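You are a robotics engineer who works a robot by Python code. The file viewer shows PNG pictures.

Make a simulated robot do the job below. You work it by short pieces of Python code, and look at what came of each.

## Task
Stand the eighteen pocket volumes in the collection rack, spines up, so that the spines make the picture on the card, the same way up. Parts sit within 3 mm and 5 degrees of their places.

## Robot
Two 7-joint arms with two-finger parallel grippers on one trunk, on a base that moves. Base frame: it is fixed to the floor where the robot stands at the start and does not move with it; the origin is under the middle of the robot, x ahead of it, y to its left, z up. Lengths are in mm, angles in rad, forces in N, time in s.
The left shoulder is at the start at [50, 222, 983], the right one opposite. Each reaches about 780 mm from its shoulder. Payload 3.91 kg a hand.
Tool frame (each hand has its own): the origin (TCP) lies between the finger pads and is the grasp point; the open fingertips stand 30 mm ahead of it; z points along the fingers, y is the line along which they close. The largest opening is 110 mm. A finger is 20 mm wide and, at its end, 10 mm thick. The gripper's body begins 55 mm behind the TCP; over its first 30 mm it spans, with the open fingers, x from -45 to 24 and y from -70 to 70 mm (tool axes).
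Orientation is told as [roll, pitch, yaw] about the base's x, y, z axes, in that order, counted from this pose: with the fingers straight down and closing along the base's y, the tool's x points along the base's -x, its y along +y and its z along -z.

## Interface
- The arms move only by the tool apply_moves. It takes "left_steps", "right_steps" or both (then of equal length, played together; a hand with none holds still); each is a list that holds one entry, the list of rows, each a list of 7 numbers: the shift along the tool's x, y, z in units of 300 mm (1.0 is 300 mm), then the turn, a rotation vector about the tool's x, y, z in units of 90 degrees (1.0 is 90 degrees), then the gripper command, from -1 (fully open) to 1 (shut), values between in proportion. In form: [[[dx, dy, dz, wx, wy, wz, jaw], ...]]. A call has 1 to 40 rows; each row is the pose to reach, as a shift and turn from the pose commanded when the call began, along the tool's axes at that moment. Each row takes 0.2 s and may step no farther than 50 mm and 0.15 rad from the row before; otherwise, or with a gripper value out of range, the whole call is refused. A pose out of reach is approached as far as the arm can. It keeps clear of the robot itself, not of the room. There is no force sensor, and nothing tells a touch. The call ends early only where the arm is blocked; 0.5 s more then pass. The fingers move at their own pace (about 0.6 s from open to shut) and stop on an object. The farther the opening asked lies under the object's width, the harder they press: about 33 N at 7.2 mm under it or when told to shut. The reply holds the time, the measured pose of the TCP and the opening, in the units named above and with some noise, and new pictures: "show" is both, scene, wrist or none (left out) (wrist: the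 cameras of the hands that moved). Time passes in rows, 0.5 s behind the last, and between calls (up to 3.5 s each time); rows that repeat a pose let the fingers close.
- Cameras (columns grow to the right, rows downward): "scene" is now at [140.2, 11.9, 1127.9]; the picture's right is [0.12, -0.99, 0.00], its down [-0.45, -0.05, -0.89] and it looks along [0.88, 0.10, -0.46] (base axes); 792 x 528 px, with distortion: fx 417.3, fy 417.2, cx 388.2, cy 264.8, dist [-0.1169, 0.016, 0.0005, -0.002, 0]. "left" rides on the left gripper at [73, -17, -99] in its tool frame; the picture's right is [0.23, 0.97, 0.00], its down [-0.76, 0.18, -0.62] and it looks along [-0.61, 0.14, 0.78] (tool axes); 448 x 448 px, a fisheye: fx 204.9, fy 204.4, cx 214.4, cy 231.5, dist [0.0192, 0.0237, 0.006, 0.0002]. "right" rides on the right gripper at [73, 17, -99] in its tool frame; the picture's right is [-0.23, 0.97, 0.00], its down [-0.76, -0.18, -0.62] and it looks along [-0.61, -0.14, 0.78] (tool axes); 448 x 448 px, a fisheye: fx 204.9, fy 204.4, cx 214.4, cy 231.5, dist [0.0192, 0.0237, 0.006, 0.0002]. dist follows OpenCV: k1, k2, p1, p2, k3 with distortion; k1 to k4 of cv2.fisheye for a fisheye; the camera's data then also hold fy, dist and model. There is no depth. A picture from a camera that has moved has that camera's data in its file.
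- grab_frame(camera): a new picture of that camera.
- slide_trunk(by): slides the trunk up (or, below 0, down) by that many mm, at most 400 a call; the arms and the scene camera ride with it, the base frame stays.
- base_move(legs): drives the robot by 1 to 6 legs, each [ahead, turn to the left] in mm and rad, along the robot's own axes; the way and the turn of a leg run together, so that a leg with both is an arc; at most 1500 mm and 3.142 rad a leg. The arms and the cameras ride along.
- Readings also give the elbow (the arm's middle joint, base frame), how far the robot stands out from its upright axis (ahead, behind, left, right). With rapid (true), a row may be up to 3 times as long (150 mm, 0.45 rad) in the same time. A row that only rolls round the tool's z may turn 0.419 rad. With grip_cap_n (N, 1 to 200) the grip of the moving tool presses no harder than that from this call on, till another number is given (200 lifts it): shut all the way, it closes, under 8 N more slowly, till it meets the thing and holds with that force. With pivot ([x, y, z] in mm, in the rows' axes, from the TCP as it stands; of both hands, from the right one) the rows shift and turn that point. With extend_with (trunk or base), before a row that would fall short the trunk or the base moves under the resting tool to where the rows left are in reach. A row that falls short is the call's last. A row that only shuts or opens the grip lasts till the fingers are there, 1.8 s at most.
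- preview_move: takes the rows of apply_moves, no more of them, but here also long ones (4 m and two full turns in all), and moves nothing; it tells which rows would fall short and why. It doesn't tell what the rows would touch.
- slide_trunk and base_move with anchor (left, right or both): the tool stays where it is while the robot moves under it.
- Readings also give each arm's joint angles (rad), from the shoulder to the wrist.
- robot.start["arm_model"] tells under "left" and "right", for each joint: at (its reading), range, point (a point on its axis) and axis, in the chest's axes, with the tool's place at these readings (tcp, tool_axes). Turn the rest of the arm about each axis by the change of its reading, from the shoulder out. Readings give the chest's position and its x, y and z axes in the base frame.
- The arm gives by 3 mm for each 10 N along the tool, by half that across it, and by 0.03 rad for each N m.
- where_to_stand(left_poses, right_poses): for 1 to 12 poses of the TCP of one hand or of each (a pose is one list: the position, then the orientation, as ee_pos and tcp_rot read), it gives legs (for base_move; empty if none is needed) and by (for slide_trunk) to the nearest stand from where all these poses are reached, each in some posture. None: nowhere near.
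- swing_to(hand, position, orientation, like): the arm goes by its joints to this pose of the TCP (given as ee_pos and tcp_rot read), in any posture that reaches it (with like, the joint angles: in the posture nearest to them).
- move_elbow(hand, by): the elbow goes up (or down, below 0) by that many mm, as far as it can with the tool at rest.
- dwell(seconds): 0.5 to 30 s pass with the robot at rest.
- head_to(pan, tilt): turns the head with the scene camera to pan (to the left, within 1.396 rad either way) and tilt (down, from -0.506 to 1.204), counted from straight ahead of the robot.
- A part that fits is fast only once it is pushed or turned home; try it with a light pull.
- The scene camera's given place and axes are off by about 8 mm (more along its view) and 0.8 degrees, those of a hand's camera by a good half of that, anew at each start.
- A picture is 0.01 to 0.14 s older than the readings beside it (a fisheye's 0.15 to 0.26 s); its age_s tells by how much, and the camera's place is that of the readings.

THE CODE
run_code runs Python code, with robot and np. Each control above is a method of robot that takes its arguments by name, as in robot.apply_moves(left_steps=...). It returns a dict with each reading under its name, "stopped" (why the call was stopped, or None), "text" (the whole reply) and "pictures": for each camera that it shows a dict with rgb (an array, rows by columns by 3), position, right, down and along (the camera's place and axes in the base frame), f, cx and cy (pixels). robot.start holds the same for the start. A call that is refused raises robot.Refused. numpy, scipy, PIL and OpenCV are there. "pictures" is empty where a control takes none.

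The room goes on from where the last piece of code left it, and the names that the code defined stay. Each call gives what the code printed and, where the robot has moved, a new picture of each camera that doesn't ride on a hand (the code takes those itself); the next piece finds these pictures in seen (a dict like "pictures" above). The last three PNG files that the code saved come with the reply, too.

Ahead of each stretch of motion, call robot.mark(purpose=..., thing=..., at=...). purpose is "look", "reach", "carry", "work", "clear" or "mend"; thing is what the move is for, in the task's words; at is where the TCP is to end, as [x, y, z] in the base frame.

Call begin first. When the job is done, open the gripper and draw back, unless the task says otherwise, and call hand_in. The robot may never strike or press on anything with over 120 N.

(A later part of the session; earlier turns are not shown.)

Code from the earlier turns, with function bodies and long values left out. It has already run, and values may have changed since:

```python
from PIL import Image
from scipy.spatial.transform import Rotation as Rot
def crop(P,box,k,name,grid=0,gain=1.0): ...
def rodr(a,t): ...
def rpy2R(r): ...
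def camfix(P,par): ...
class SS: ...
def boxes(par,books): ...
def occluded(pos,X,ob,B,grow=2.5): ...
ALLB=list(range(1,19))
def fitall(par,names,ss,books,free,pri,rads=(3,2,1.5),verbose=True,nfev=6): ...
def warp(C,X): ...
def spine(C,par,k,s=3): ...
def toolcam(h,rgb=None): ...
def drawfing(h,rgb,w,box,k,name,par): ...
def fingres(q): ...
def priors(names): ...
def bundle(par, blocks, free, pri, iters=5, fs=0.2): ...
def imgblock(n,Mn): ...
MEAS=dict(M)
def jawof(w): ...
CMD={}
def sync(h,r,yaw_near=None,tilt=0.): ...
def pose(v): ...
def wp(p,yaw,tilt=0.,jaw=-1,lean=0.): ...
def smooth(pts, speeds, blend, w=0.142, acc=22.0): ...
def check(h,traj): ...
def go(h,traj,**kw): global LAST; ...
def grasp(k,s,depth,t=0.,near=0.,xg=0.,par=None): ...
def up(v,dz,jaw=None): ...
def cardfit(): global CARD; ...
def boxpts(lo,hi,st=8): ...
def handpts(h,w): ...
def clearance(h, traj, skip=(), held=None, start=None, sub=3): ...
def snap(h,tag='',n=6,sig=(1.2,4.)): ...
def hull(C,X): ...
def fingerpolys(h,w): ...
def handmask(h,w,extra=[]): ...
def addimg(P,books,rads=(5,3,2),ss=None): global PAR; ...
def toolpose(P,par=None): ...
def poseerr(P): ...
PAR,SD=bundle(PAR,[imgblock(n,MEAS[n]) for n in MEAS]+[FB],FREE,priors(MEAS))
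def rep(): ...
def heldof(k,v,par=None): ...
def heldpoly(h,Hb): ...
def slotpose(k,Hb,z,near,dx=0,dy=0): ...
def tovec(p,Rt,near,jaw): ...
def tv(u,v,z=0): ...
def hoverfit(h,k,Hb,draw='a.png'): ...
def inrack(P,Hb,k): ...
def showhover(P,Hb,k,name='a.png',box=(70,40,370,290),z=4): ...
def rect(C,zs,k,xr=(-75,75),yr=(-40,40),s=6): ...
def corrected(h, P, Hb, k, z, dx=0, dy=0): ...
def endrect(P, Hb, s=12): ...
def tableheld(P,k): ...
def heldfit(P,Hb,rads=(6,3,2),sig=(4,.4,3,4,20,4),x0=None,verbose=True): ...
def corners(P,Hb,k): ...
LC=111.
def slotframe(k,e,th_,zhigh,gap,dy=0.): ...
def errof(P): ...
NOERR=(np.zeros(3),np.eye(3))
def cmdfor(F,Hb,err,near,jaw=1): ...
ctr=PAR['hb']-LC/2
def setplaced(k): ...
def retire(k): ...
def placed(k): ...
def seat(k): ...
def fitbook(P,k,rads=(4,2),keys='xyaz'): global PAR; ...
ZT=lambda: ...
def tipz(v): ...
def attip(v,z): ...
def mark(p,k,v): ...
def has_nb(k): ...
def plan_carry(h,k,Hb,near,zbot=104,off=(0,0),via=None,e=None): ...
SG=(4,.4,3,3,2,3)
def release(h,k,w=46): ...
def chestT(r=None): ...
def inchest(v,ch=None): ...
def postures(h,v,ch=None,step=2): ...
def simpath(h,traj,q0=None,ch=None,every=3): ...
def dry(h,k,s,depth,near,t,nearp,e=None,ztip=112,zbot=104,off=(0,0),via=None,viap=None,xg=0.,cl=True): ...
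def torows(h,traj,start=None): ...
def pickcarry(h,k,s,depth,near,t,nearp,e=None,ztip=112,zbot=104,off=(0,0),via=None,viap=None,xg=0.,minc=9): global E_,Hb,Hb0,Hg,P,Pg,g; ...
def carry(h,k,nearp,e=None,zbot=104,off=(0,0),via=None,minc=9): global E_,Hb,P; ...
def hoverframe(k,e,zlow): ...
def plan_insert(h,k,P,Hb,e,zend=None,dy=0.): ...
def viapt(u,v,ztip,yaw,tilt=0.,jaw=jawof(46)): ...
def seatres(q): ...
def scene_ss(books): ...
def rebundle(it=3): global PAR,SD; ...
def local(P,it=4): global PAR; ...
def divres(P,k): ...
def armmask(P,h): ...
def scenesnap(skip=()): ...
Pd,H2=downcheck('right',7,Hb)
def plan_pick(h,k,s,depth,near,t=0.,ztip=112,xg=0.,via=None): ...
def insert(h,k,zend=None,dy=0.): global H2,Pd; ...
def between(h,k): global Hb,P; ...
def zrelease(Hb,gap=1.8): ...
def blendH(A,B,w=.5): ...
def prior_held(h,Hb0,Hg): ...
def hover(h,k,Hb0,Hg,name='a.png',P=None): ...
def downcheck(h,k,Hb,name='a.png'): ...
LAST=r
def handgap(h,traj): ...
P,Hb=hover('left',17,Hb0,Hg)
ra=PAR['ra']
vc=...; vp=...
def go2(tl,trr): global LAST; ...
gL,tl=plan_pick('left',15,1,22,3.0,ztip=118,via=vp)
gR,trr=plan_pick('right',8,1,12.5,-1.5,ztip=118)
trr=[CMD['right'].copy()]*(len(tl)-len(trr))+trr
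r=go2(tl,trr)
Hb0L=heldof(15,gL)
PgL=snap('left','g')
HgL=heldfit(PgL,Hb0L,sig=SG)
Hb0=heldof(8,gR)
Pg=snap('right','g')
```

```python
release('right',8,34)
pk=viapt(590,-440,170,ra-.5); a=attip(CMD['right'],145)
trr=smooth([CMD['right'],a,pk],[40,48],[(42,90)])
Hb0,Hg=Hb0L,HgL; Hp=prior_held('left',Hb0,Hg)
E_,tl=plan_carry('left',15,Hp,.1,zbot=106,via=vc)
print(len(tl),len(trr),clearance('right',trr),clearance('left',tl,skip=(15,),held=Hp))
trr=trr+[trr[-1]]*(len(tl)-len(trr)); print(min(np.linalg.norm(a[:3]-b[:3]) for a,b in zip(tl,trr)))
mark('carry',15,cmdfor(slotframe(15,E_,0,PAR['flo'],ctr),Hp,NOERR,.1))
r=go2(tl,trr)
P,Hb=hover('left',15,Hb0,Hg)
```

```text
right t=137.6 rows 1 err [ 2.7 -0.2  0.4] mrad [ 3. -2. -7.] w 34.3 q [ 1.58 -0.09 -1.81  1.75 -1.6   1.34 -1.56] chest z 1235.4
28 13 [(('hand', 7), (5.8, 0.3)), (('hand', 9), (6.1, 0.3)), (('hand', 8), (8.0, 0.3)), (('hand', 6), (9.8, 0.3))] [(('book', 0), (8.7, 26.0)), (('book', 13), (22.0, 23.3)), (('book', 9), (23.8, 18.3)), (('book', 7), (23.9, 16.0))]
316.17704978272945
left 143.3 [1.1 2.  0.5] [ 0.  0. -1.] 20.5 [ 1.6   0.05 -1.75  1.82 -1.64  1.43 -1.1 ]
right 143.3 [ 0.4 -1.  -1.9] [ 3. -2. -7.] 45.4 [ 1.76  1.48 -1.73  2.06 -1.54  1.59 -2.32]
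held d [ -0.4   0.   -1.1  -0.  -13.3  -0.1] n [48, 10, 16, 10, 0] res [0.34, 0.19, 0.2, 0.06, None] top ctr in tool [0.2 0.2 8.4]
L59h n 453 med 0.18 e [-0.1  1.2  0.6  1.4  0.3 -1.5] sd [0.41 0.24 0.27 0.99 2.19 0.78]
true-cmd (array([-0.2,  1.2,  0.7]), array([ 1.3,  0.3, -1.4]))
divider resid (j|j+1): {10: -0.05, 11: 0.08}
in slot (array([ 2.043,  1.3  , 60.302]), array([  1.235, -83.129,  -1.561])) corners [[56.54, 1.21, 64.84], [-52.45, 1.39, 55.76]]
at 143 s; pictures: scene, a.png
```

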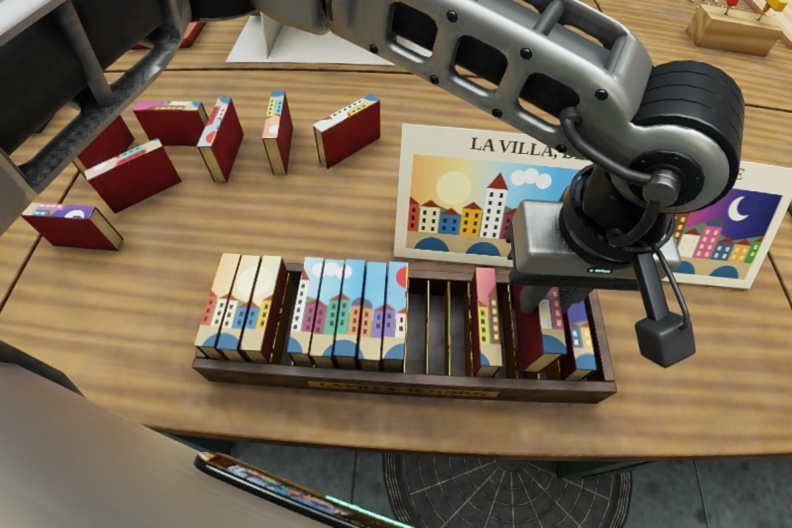

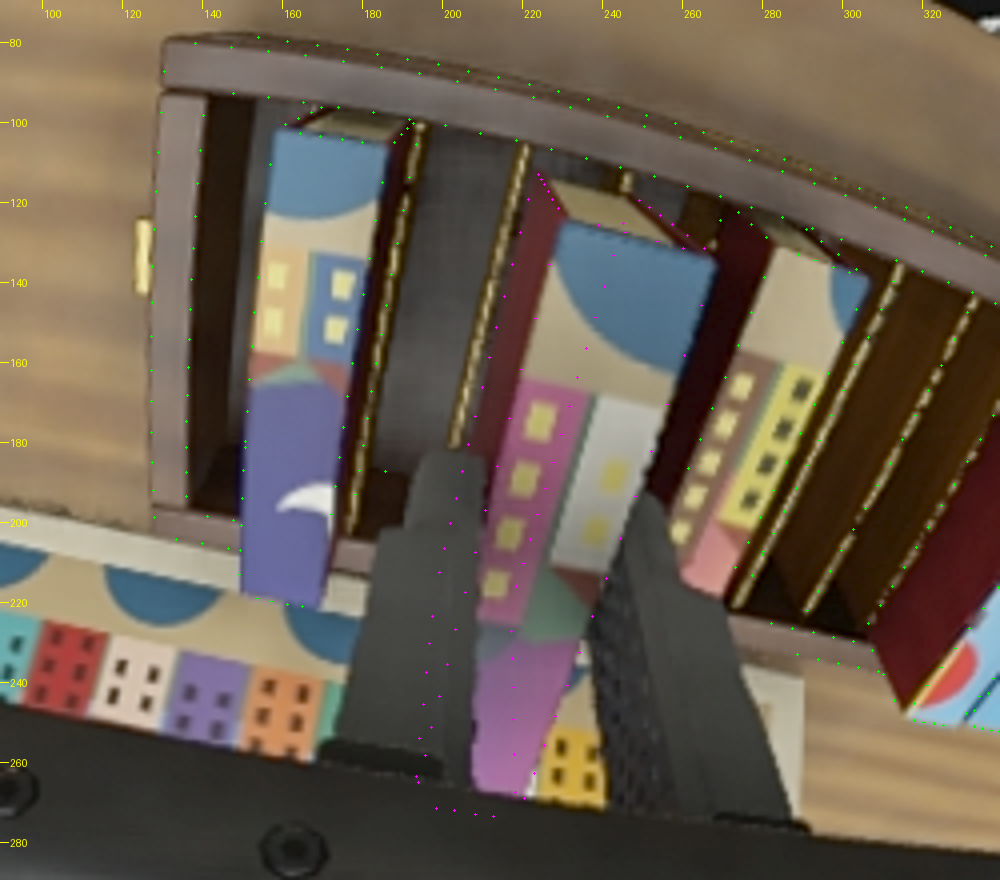

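```python
insert('left',15)
```

```text
left t=145.7 rows 10 err [ 0.6 -1.4 33.5] mrad [-11. -17.  -3.] w 20.6 q [ 1.55  0.06 -1.75  1.76 -1.63  1.38 -1.17] chest z 1235.3
clock: 145.7
left_ee_pos: [667.3, -54.0, 982.7]
left_tcp_rot: [-0.011, -0.002, 0.125]
left_gripper_width: 20.6
left_joint angles: [1.55, 0.065, -1.754, 1.761, -1.634, 1.384, -1.173]
left_elbow: [724.8, 225.7, 1224.0]
right_ee_pos: [639.3, -365.5, 1058.0]
right_tcp_rot: [0.004, -0.001, -0.384]
right_gripper_width: 45.4
right_joint angles: [1.759, 1.48, -1.724, 2.059, -1.536, 1.592, -2.323]
right_elbow: [371.1, -470.0, 1241.7]
left joints allow a turn about the tool's z of: [1.745, -4.189]
trunk travel left (down, up): [-479.0, 3.0]
robot x, y, heading: [350.8, 56.9, -0.142]
stands out: [398.0, 293.0, 293.0, 578.0]
chest position: [347.4, 55.3, 1235.3]
chest axes: [[0.9899, -0.1415, 0.0005], [0.1415, 0.9899, -0.0001], [-0.0005, 0.0002, 1.0]]
head pan, tilt: [0.332, 1.0]
stopped in row 10 (left hand): the arm was blocked; the commanded pose is now the measured one
Traceback (most recent call last):
  File "code70", line 2, in <module>
    insert('left',15)
    ~~~~~~^^^^^^^^^^^
  File "code48", line 5, in insert
    go(h,tr); Pd,H2=downcheck(h,k,Hb)
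    ~~^^^^^^
  File "code19", line 104, in go
    print(r['text']); raise RuntimeError('stopped: %s'%r['stopped'])
                      ^^^^^^^^^^^^^^^^^^^^^^^^^^^^^^^^^^^^^^^^^^^^^^
RuntimeError: stopped: stopped in row 10 (left hand): the arm was blocked; the commanded pose is now the measured one
at 146 s; pictures: scene
```

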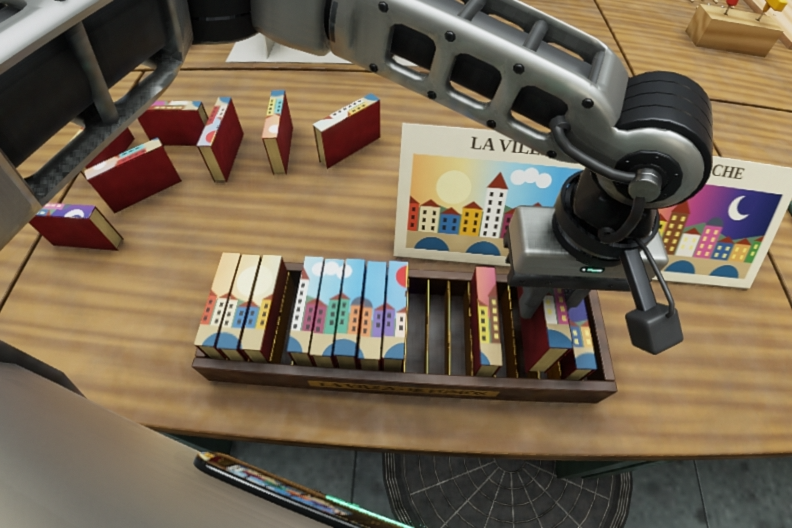

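```python
def resync(h,r):
    CMD[h]=tovec(np.array(r[h+'_ee_pos']),rpy2R(r[h+'_tcp_rot']),CMD[h][3],CMD[h][6])
cmd_end=CMD['left'].copy(); resync('left',LAST); print(CMD['left'],cmd_end)
Pb=snap('left','b',sig=(3,10)); Pb['mask']=handmask('left',20,[heldpoly('left',Hb)]); o=[j for j in ALLB if j!=15]; addimg(Pb,o,ss=scene_ss(o)); MEAS.pop(Pb['name']); print(poseerr(Pb))
Hq=heldfit(Pb,Hb,rads=(14,8,3,2),sig=(6,.4,15,6,100,6)); print(inrack(Pb,Hq,15),corners(Pb,Hq,15))
showhover(Pb,Hq,15,'a.png',(150,70,330,290),5)
Sx=scenesnap((15,)); MEAS.pop(Sx['name']); crop(Sx,(470,270,620,410),8,'b.png',10,1.6)
Image.fromarray(np.hstack([rect(camfix(P,PAR),PAR['hd'],15),rect(camfix(Pb,PAR),PAR['hd'],15),rect(camfix(Sx,PAR),PAR['hd'],15)])).save('c.png')
```

```text
[667.3   -54.    982.7     0.125  -0.002   0.011   1.   ] [666.734 -52.612 949.219   0.128   0.013  -0.002   1.   ]
L60b n 374 med 0.2 e [ 1.7 -1.3  2.  -5.9 -1.7 -0.3] sd [0.52 0.26 0.3  1.2  3.   0.94]
(array([ 1.9, -1.9,  2. ]), array([-5.9, -1.7, -0.3]))
held d [ 0.3  0.2 17.7 -4.1 -6.7 -1. ] n [39, 10, 16, 10, 0] res [0.17, 0.13, 0.15, 0.03, None] top ctr in tool [ 0.2  0.5 -9.2]
(array([ 3.814, -6.078, 60.373]), array([-24.162, -22.957,  -2.876])) [[ 58.48  -6.22  61.63]
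 [-50.86  -5.94  59.12]]
S61 n 575 med 0.18 e [ 0.1  0.2 -0.5 -0.2 -0.3 -0.2] sd [0.36 0.35 0.36 0.76 0.83 0.45]
at 146 s; pictures: a.png, b.png, c.png
```

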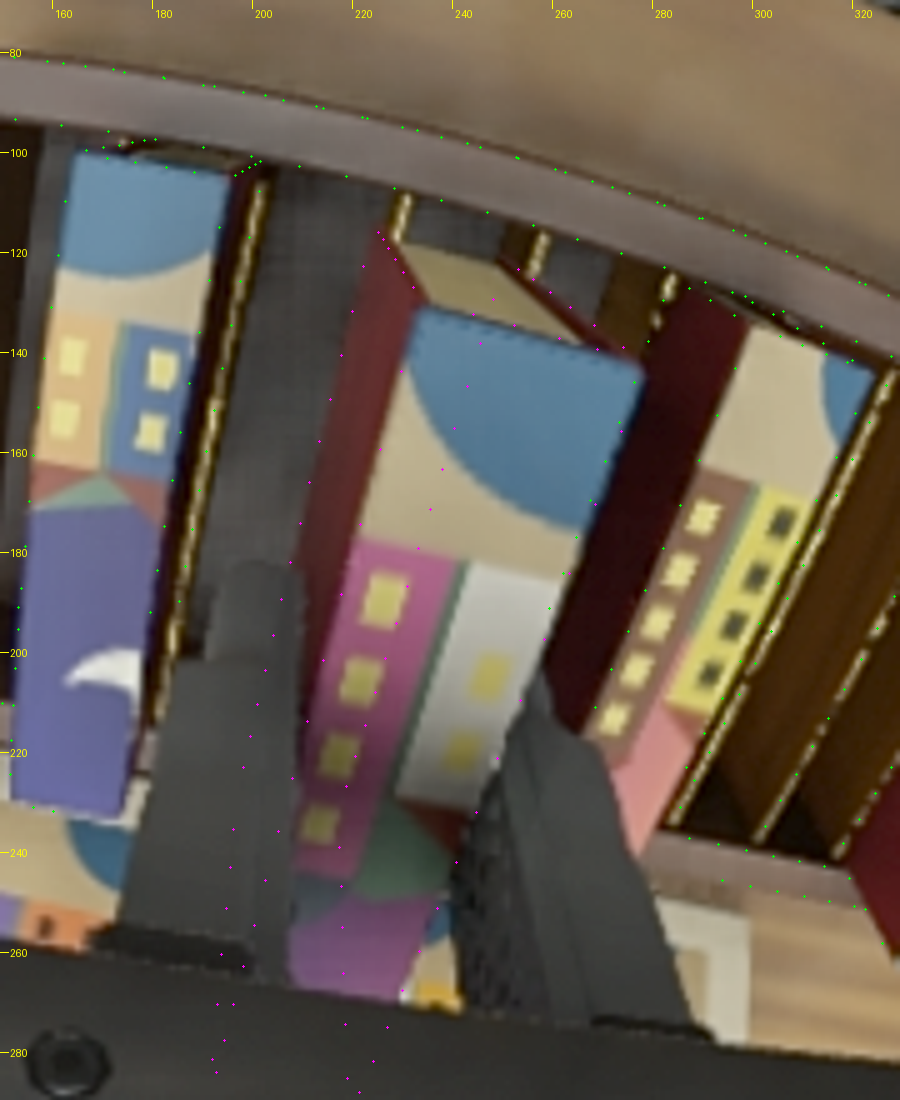

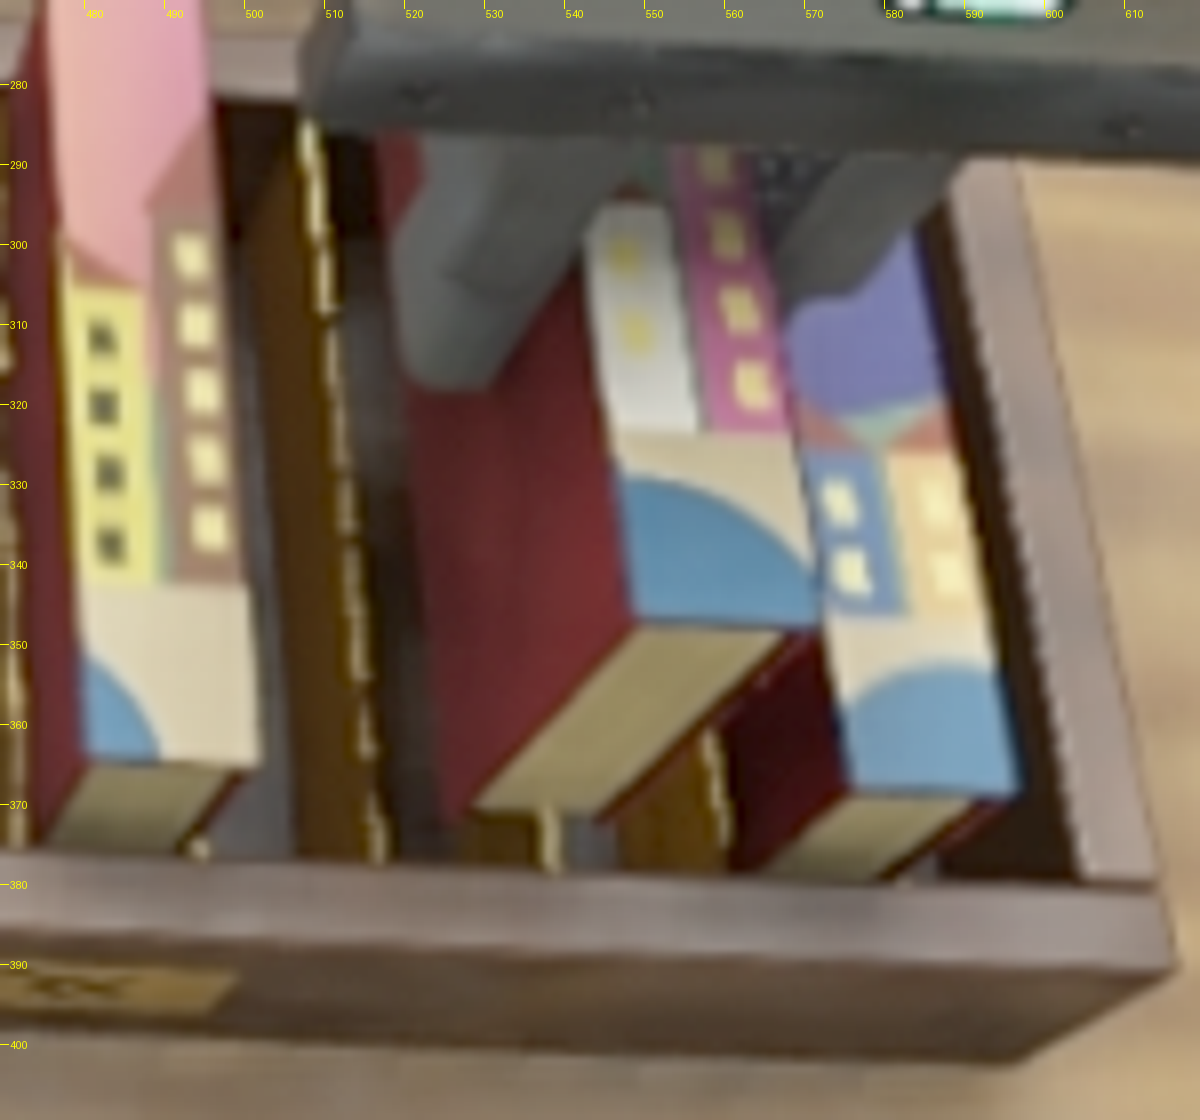

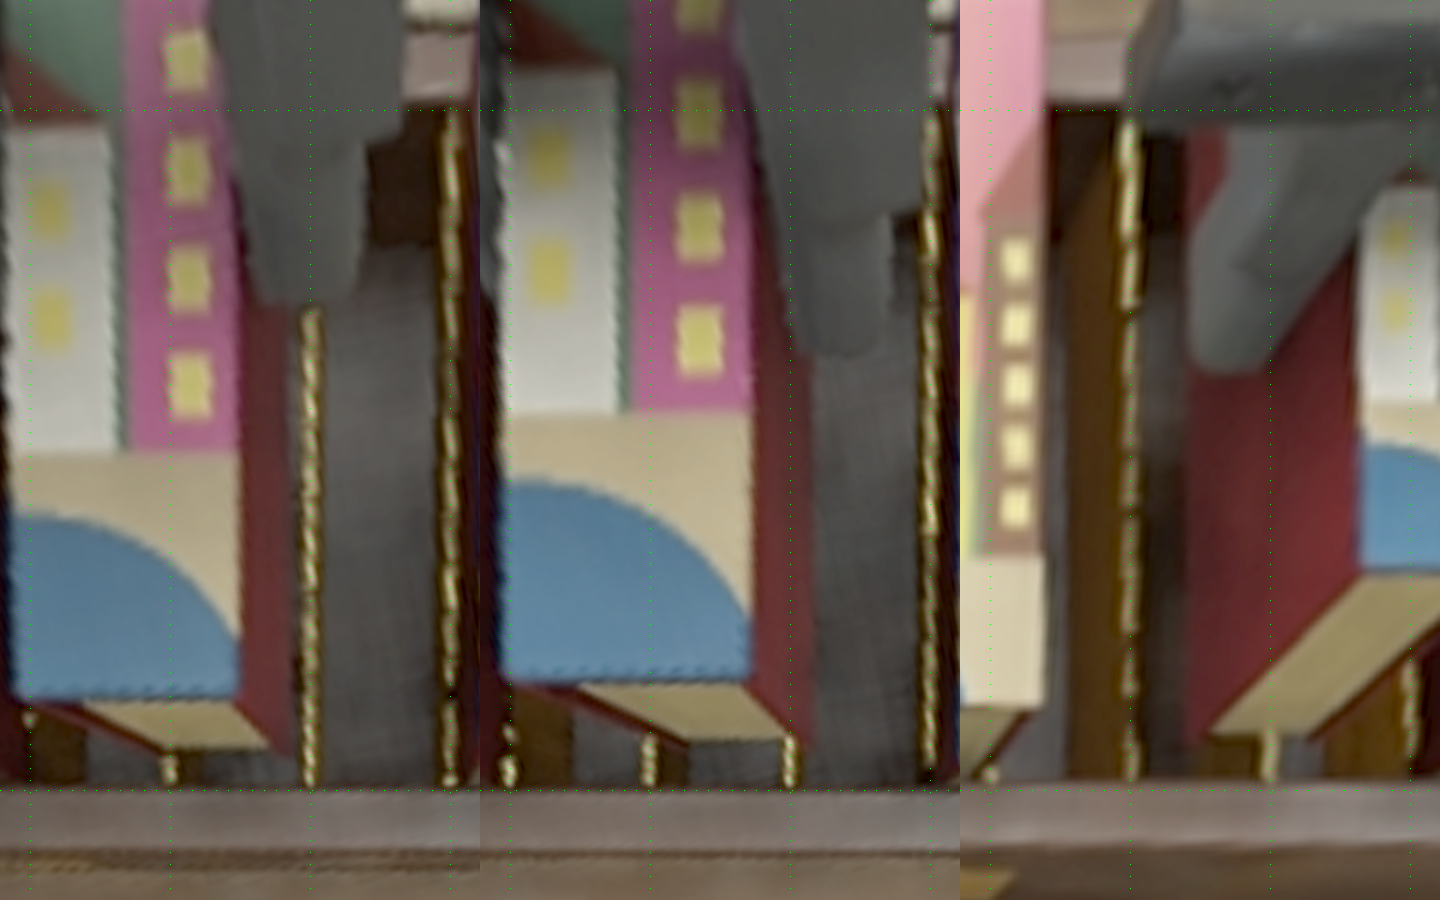

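```python
TH=0.10
def hoverframe(k,e,zlow,dy=0.):
    z0=PAR['rim']+LC*np.sin(TH); F=slotframe(k,e,TH,z0,2.8,dy)
    return F[0],F[1]+[0,0,zlow-PAR['rim']]
def newH(Hq):
    # keep the measured slide and swivel, centre it on the fingers
    a=Rot.from_matrix(Hb0[0].T@Hq[0]).as_rotvec()[1]; Rn=Hb0[0]@rodr(np.array([0,1.,0]),a); p=Hq[1].copy(); p[1]=0
    return Rn,p
Hb0=newH(Hq); Hg=Hb0; Hp=prior_held('left',Hb0,Hg)
E=errof(Pb); c=CMD['left'].copy()
hov=cmdfor(hoverframe(15,E_,PAR['rim']+10),Hp,E,c[3]); print(hov-c)
tr=[c*.5+hov*.5+np.r_[0,0,1.5,0,0,0,0],up(hov,2),hov,hov,hov]
print(check('left',tr),clearance('left',tr,skip=(15,),held=Hp))
mark('mend',15,cmdfor(slotframe(15,E_,0,15,ctr),Hp,E,c[3]))
r=go('left',tr); P,Hb=hover('left',15,Hb0,Hg)
```

```text
[-7.988  3.823  3.692  0.001 -0.077 -0.02   0.   ]
every row is in reach [(('book', 0), (8.2, 3.0)), (('hand', 17), (18.9, 0.3)), (('hand', 13), (20.0, 3.0)), (('book', 13), (23.4, 2.0))]
left t=146.7 rows 5 err [1.1 0.9 1.1] mrad [ 2.  7. -3.] w 20.6 q [ 1.58  0.04 -1.77  1.81 -1.67  1.42 -1.09] chest z 1237.8
held d [ 0.5  0.   0.6 -0.1  7.9  0. ] n [39, 10, 14, 10, 0] res [0.32, 0.16, 0.18, 0.05, None] top ctr in tool [-0.3  0.2 -9.8]
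L62h n 425 med 0.21 e [ 0.6 -0.5  1.2  2.   3.1 -1.4] sd [0.37 0.22 0.26 0.96 2.19 0.81]
true-cmd (array([ 0.3, -0.5,  1.1]), array([ 1.9,  3. , -1.4]))
divider resid (j|j+1): {10: 0.07, 11: 0.1, 15: 0.1}
in slot (array([-0.353,  2.096, 64.059]), array([  8.215, -88.362,  -1.543])) corners [[54.12, 1.99, 68.88], [-54.82, 2.2, 59.23]]
at 147 s; pictures: scene, a.png
```

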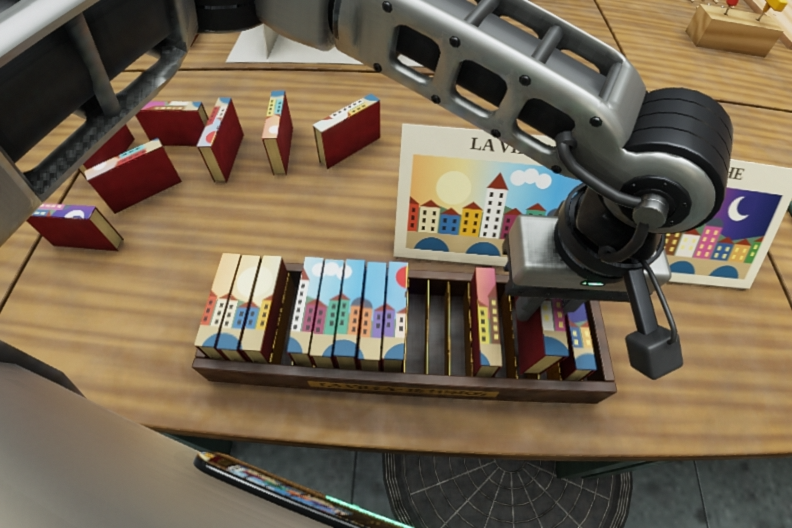

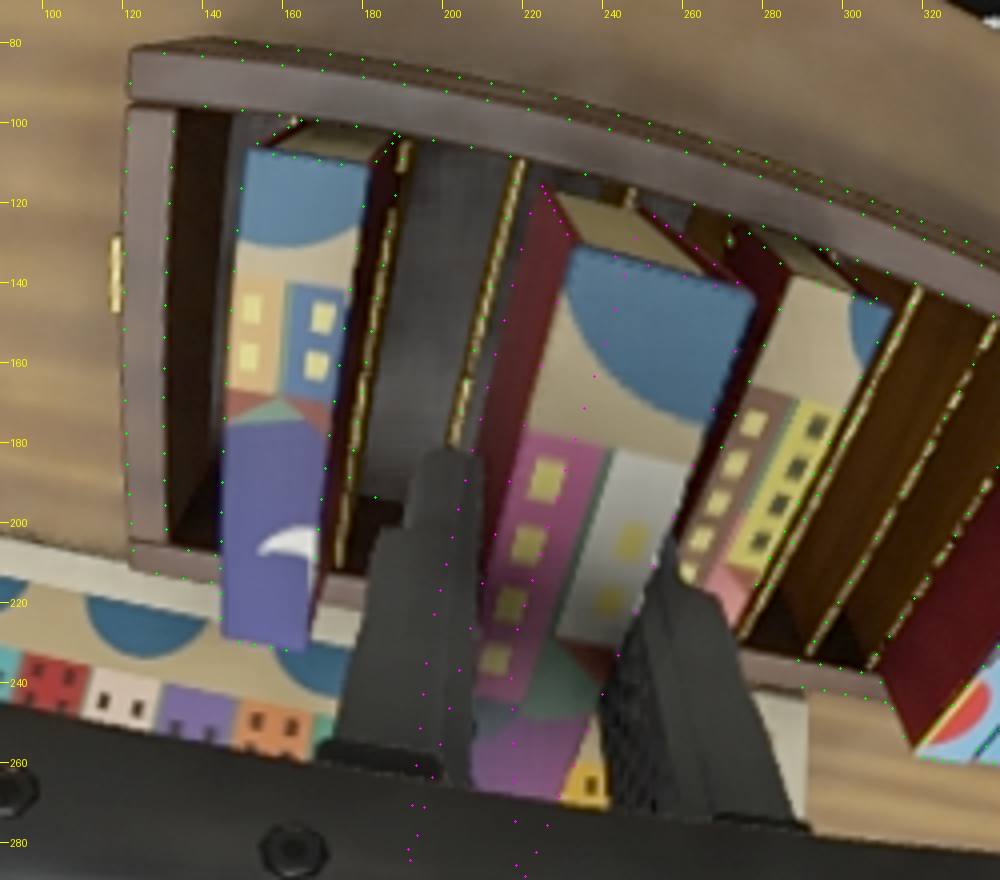

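```python
def step(h,k,zs,hold=2,gain=1.,name='a.png',dy=0.):
    global P,Hb
    E=errof(P); y=corners(P,Hb,k)[:,1].mean()-dy
    tr=[cmdfor(hoverframe(k,E_,z,dy+(1-gain)*y),Hb,E,CMD[h][3]) for z in zs]; tr+=[tr[-1]]*hold
    tx=check(h,tr); assert 'every row' in tx,tx
    go(h,tr); P,Hb=hover(h,k,Hb0,Hb,name)
rim=PAR['rim']
step('left',15,[rim+6.5,rim+2.5])
```

```text
left t=147.6 rows 4 err [ 0.5 -0.2  1.6] mrad [ 5.  2. -5.] w 20.6 q [ 1.57  0.03 -1.79  1.81 -1.7   1.4  -1.08] chest z 1237.8
held d [-0.1  0.   0.3 -0.1 -0.1 -0.1] n [40, 10, 16, 10, 0] res [0.32, 0.13, 1.52, 0.04, None] top ctr in tool [  0.3   0.2 -10.1]
L63h n 394 med 0.18 e [-0.1 -0.6  0.7  3.5  0.3 -3.2] sd [0.35 0.22 0.26 1.   2.15 0.83]
true-cmd (array([-0. , -0.6,  0.8]), array([ 3.3,  0.3, -3.2]))
divider resid (j|j+1): {10: 0.11, 11: 0.28}
in slot (array([ 1.094, -0.   , 56.881]), array([   0.925, -110.862,   -1.962])) corners [[55.44, -0.11, 62.93], [-53.25, 0.11, 50.83]]
at 148 s; pictures: scene, a.png
```

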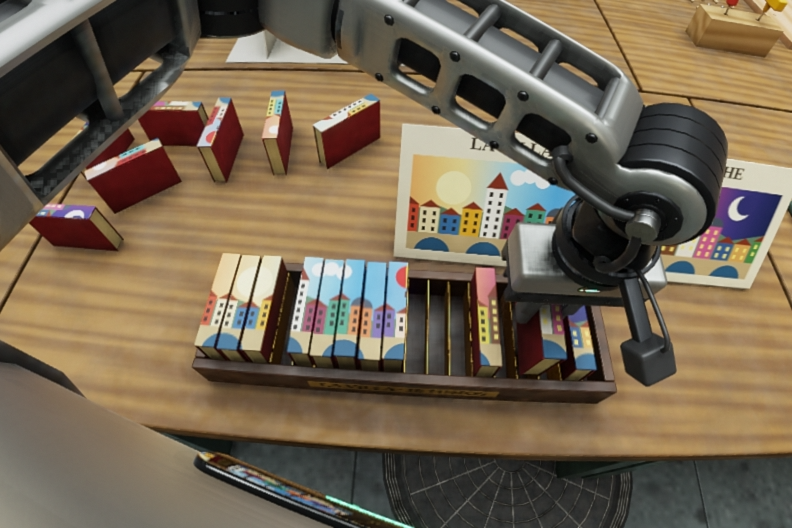

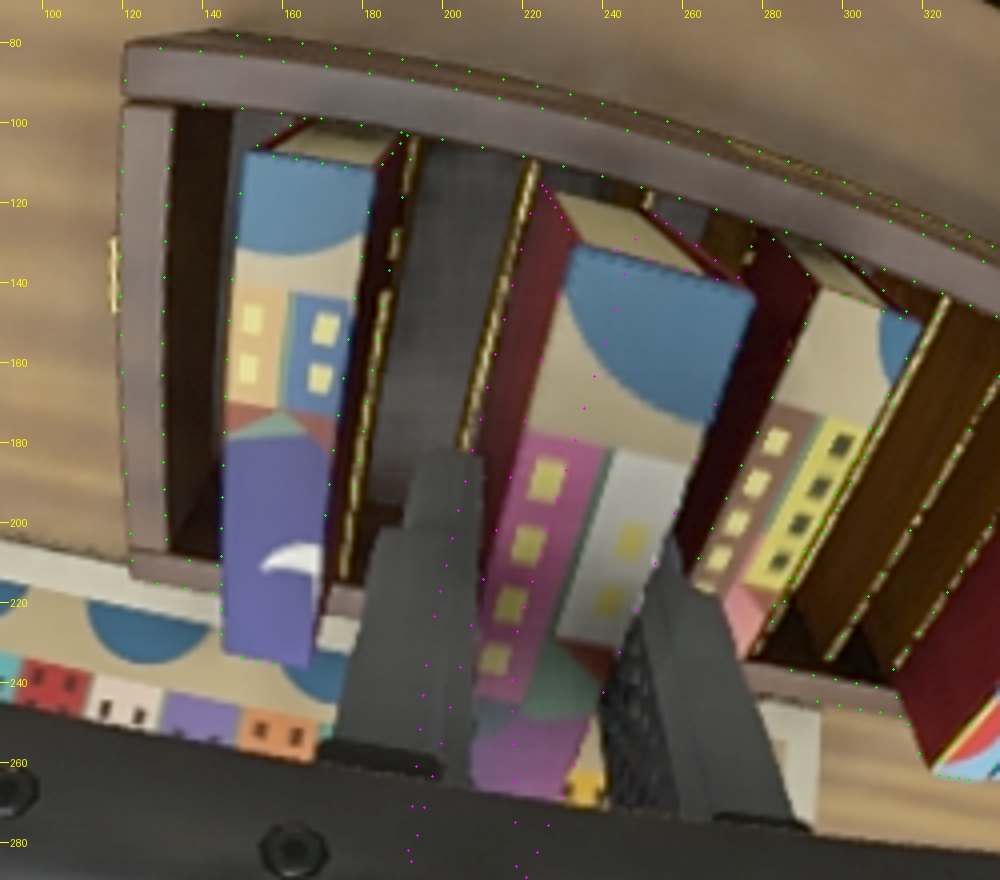

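```python
def enter(h,k,name='a.png',dy=0.):
    # straight down until the low corner is 5 mm between the dividers; no change of tilt
    global P,Hb
    cz=corners(P,Hb,k); lo=cz[cz[:,2].argmin()]; c=CMD[h].copy(); dz=PAR['rim']-7.3-lo[2]
    sh=tv(0,-(lo[1]-dy)*.8); tr=[]
    for f in (.3,.65,1,1): v=up(c,dz*f); v[:3]+=sh; tr.append(v)
    H_=Hb; e0=errof(P)[0]; go(h,tr); P,Hb=hover(h,k,Hb0,Hb,name)
    print('z error change',round((errof(P)[0]-e0)[2],1),'swivel',round(Rot.from_matrix(H_[0].T@Hb[0]).as_rotvec()[1]*1e3))
enter('left',15)
```

```text
left t=148.7 rows 4 err [ 1.  -0.6  0.9] mrad [ 5.  2. -6.] w 20.6 q [ 1.56  0.02 -1.81  1.79 -1.72  1.39 -1.08] chest z 1237.8
held d [-0.   0.   0.1 -0.  -1.4 -0.1] n [39, 10, 16, 10, 0] res [0.38, 0.14, 0.08, 0.04, None] top ctr in tool [  0.4   0.2 -10.2]
L64h n 368 med 0.19 e [ 0.2 -1.5  0.   5.3  0.7 -4. ] sd [0.33 0.22 0.25 1.02 2.15 0.86]
true-cmd (array([ 0.2, -1.3,  0.2]), array([ 5.1,  0.5, -4.1]))
divider resid (j|j+1): {10: 0.02, 11: 0.25}
in slot (array([ 1.267, -0.761, 46.998]), array([   2.768, -112.135,   -2.973])) corners [[55.61, -0.93, 53.12], [-53.07, -0.59, 40.88]]
z error change -0.7 swivel -1
at 149 s; pictures: scene, a.png
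```

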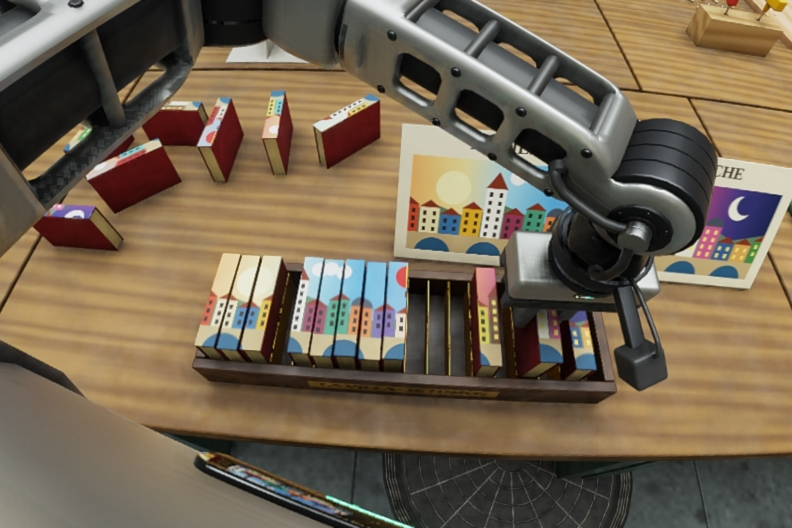

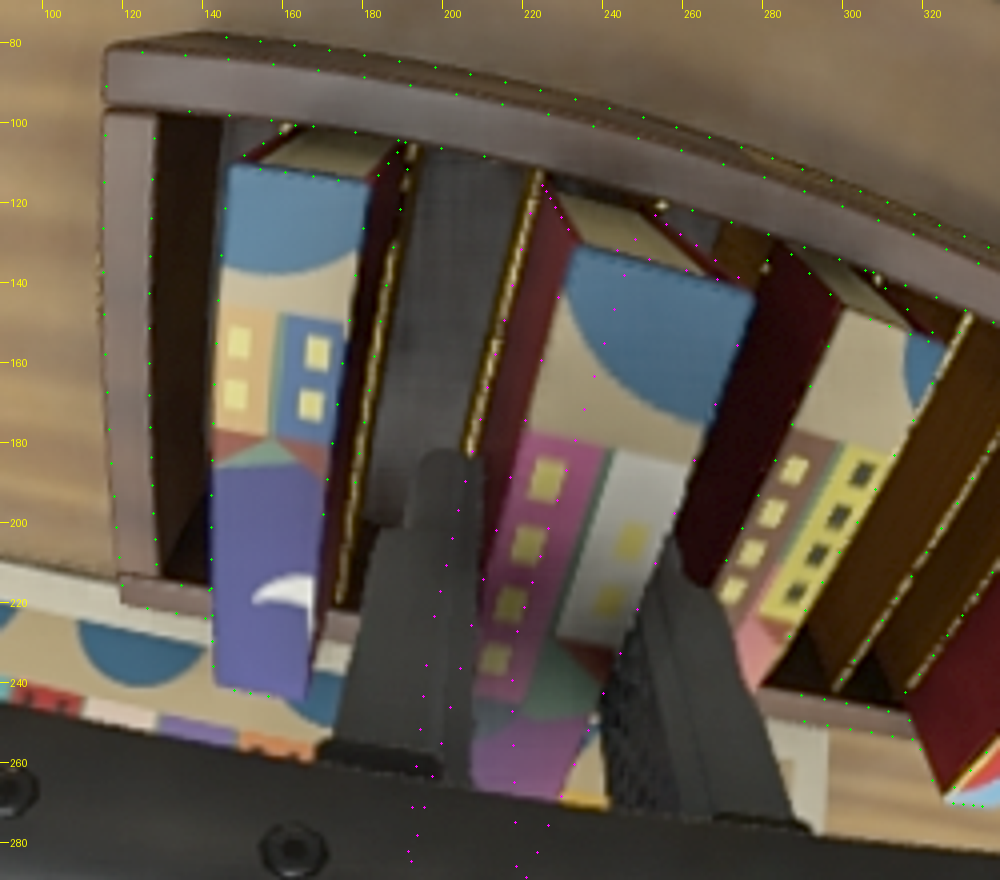

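```python
def finish(h,k,zend=None,dy=0.):
    global Pd,H2
    E=errof(P); rim=PAR['rim']; ctr=PAR['hb']-LC/2; near=CMD[h][3]; zend=PAR['flo']-.3 if zend is None else zend
    y=corners(P,Hb,k)[:,1].mean()-dy; dy=dy+0.3*y
    q=[(TH,rim+3,.3),(TH,rim+1,-.9),(TH,rim-3,-.8),(TH*.7,rim-9,.2)]
    q+=[(TH*.3,rim-19,.7),(0,rim-30,ctr),(0,zend+2.5,ctr),(0,zend,ctr)] if zend<14 else [(TH*.3,(rim-9+zend)/2,.7),(0,zend+1.5,ctr),(0,zend,ctr)]
    tr=[cmdfor(slotframe(k,E_,*a,dy=dy),Hb,E,near) for a in q]
    tx=check(h,tr); assert 'every row' in tx,tx
    go(h,tr); Pd,H2=downcheck(h,k,Hb)
ztip_b=min((Hb[0].T@(np.array([x,0,30.])-Hb[1]))[2] for x in (-10,10)); print(ztip_b)
finish('left',15,49.5-ztip_b)
```

```text
33.73600093362079
left t=150.5 rows 7 err [ 0.8 -0.3  1.3] mrad [ 1.  4. -3.] w 20.6 q [ 1.47  0.06 -1.82  1.71 -1.69  1.32 -1.2 ] chest z 1237.8
L65d n 233 med 0.16 e [ 0.  -1.1  0.7 -0.6  3.3 -2.2] sd [0.32 0.21 0.22 1.19 2.49 1.12]
held d [ 0.8  0.3 -1.   0.2  0.1 -0.3] n [36, 10, 15, 0, 0] res [0.3, 0.13, 0.49, None, None] top ctr in tool [-0.5  0.5 -9.2]
true-cmd (array([-0.2, -1.3,  0.5]), array([-0.6,  3.3, -2.2])) corners [[54.83, -0.05, 14.88], [-54.54, -0.23, 15.27]]
at 151 s; pictures: scene, a.png
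```

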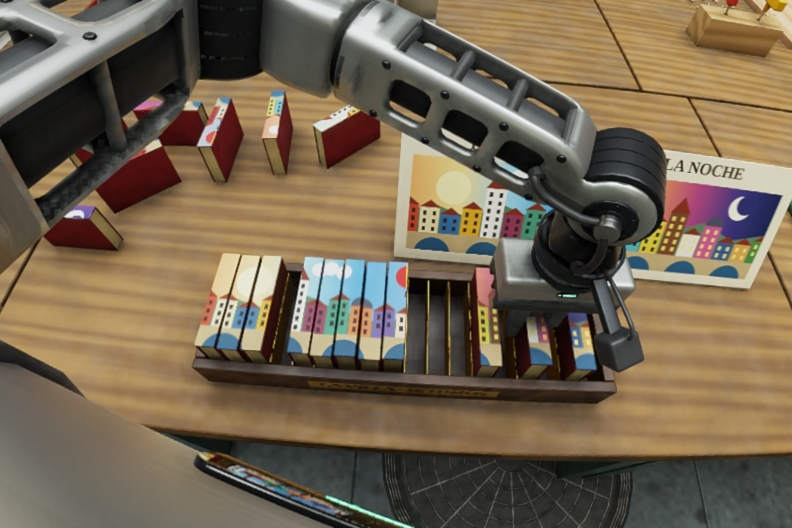

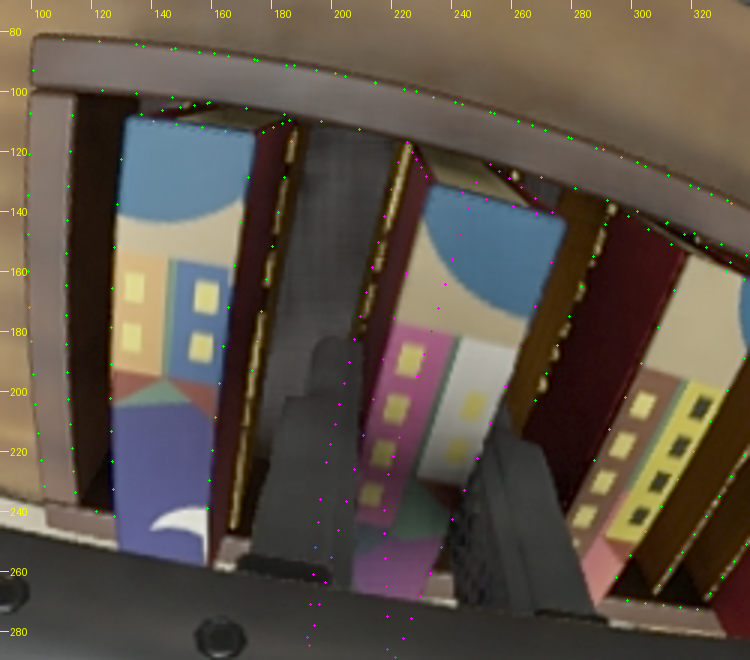

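```python
release('left',15,32)
g,tr=dry('left',11,1,22,2.3,0,.1,None,120,106)
pickcarry('left',11,1,22,2.3,0,.1,None,120,106,minc=3.5)
```

```text
left t=151.1 rows 1 err [ 0.7 -0.4  1.2] mrad [ 0.  8. -1.] w 31.5 q [ 1.47  0.06 -1.82  1.71 -1.69  1.32 -1.2 ] chest z 1237.8
11 s 1 t 0 e -1 rows 22 23 | every row is in reach (pick row 11 of 24)
    [(('hand', 15), (4.9, 0.3)), (('hand', 13), (6.6, 0.3)), (('hand', 17), (8.7, 0.3))] [(('book', 0), (8.7, 23.0)), (('book', 9), (22.7, 17.7)), (('book', 5), (23.5, 13.0))]
left t=156.3 rows 22 err [1.  0.4 2. ] mrad [5. 5. 1.] w 20.4 q [ 1.48  1.39 -1.82  1.49 -1.56  1.24 -0.54] chest z 1239.5
held d [ 0.9  0.  -0.4 -2.5  0.1 -2. ] n [48, 10, 16, 9, 0] res [0.44, 0.17, 0.25, 0.11, None] top ctr in tool [-0.9  0.   8.4]
left t=161.0 rows 23 err [0.5 0.1 0.9] mrad [ 3.  5. -1.] w 20.4 q [ 1.61  0.33 -1.76  2.17 -1.72  1.45 -1.03] chest z 1236.5
held d [ 0.1 -0.  -0.3 -0.1  3.1  0. ] n [47, 10, 16, 10, 0] res [0.28, 0.11, 0.74, 0.08, None] top ctr in tool [-1.   0.2  8.6]
L67h n 449 med 0.19 e [ 0.5 -1.2  0.7  3.8  0.7 -2.5] sd [0.37 0.24 0.22 0.87 2.08 0.7 ]
true-cmd (array([ 0.5, -1.1,  0.7]), array([ 3.8,  0.7, -2.5]))
divider resid (j|j+1): {}
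in slot (array([ 1.552, -0.889, 62.819]), array([  0.9  , -96.662,  -6.807])) corners [[55.98, -1.26, 68.1], [-52.88, -0.52, 57.54]]
at 161 s; pictures: scene, a.png
```

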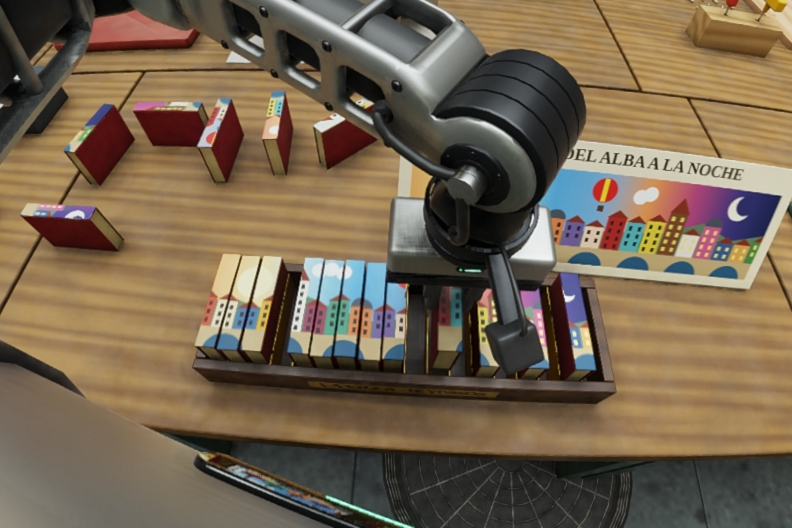

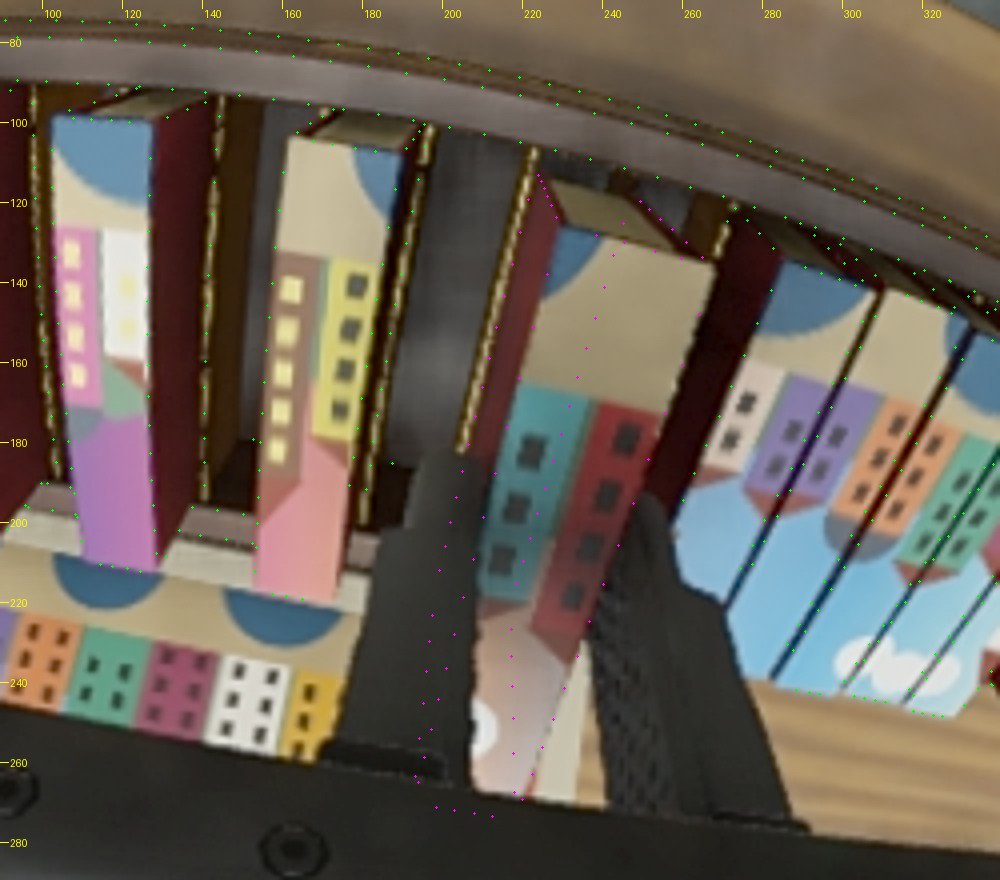

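```python
_occ=occluded
def occluded(pos,X,ob,B,grow=None): return _occ(pos,X,ob,B,1.0 if grow is None else grow)
def entry(h,k,aim=0.2):
    cz=corners(P,Hb,k); z0=cz[:,2].min(); rim=PAR['rim']
    step(h,k,[z0-2.5,z0-9,z0-20,rim+11,rim+5,rim+2.5] if z0>rim+20 else [(z0+rim+2.5)/2,rim+2.5],name='b.png',dy=aim)
    cz=corners(P,Hb,k); lo=cz[cz[:,2].argmin()]
    assert abs(lo[1]-aim)<0.8 and abs(cz[:,1].mean()-aim)<0.9 and abs(lo[0])<54.4 and abs(lo[2]-rim-2.5)<2,cz
    H_=Hb; e0=errof(P)[0]; enter(h,k,name='c.png',dy=aim)
    cz=corners(P,Hb,k); lo=cz[cz[:,2].argmin()]
    assert lo[2]<43.3 and abs(lo[1])<1.2 and abs(Rot.from_matrix(H_[0].T@Hb[0]).as_rotvec()[1])<.02,cz
entry('left',11)
finish('left',11)
```

```text
left t=161.9 rows 4 err [ 0.5 -0.4  0.5] mrad [ 9. 11.  0.] w 20.4 q [ 1.6   0.33 -1.78  2.17 -1.74  1.45 -1.02] chest z 1236.5
held d [ 0.2 -0.   0.1 -0.   2.2  0.1] n [45, 10, 16, 10, 0] res [0.28, 0.12, 1.69, 0.05, None] top ctr in tool [-1.   0.2  8.6]
L68h n 570 med 0.21 e [ 0.4 -1.3  0.5  4.8  4.3 -0.3] sd [0.34 0.22 0.2  0.79 1.97 0.66]
true-cmd (array([-0. , -0.9,  0.3]), array([ 4.7,  4.2, -0.4]))
divider resid (j|j+1): {9: 0.17, 12: 0.14, 14: 0.05}
in slot (array([ 0.649,  0.55 , 56.438]), array([  1.408, -97.581,   2.184])) corners [[55.07, 0.67, 61.77], [-53.78, 0.43, 51.11]]
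left t=163.3 rows 4 err [1.2 0.2 1.9] mrad [ 3.  8. -0.] w 20.4 q [ 1.58  0.33 -1.8   2.17 -1.77  1.44 -1.01] chest z 1236.5
held d [ 0.1 -0.   0.1 -0.   2.2  0.1] n [44, 10, 15, 10, 0] res [0.29, 0.09, 1.4, 0.05, None] top ctr in tool [-1.   0.2  8.5]
L69h n 547 med 0.22 e [-0.3 -0.5  1.   1.7  2.8  0.4] sd [0.31 0.21 0.19 0.8  1.94 0.65]
true-cmd (array([-0.5, -0.4,  0.9]), array([1.8, 2.8, 0.4]))
divider resid (j|j+1): {9: 0.18, 12: 0.07, 14: 0.1}
in slot (array([ 0.253,  0.758, 47.516]), array([ -1.587, -98.618,   3.101])) corners [[54.67, 0.93, 52.9], [-54.17, 0.58, 42.13]]
z error change 0.5 swivel 0
left t=165.1 rows 8 err [0.5 0.7 2.4] mrad [ 4.  2. -3.] w 20.4 q [ 1.49  0.36 -1.84  2.07 -1.78  1.36 -1.13] chest z 1236.6
L70d n 411 med 0.47 e [-0.  -0.3  4.   1.2 -1.6 -4. ] sd [0.29 0.24 0.2  1.09 2.27 0.78]
held d [ 0.1 -0.  -0.6 -0.3  0.2 -0.2] n [43, 10, 16, 0, 0] res [0.26, 0.15, 0.57, None, None] top ctr in tool [-1.1  0.2  9. ]
true-cmd (array([ 0.3, -0.5,  4.1]), array([ 1.2, -1.6, -4. ])) corners [[55.87, -0.37, 10.81], [-53.5, 0.13, 10.37]]
at 165 s; pictures: scene, b.png, c.png, a.png
```

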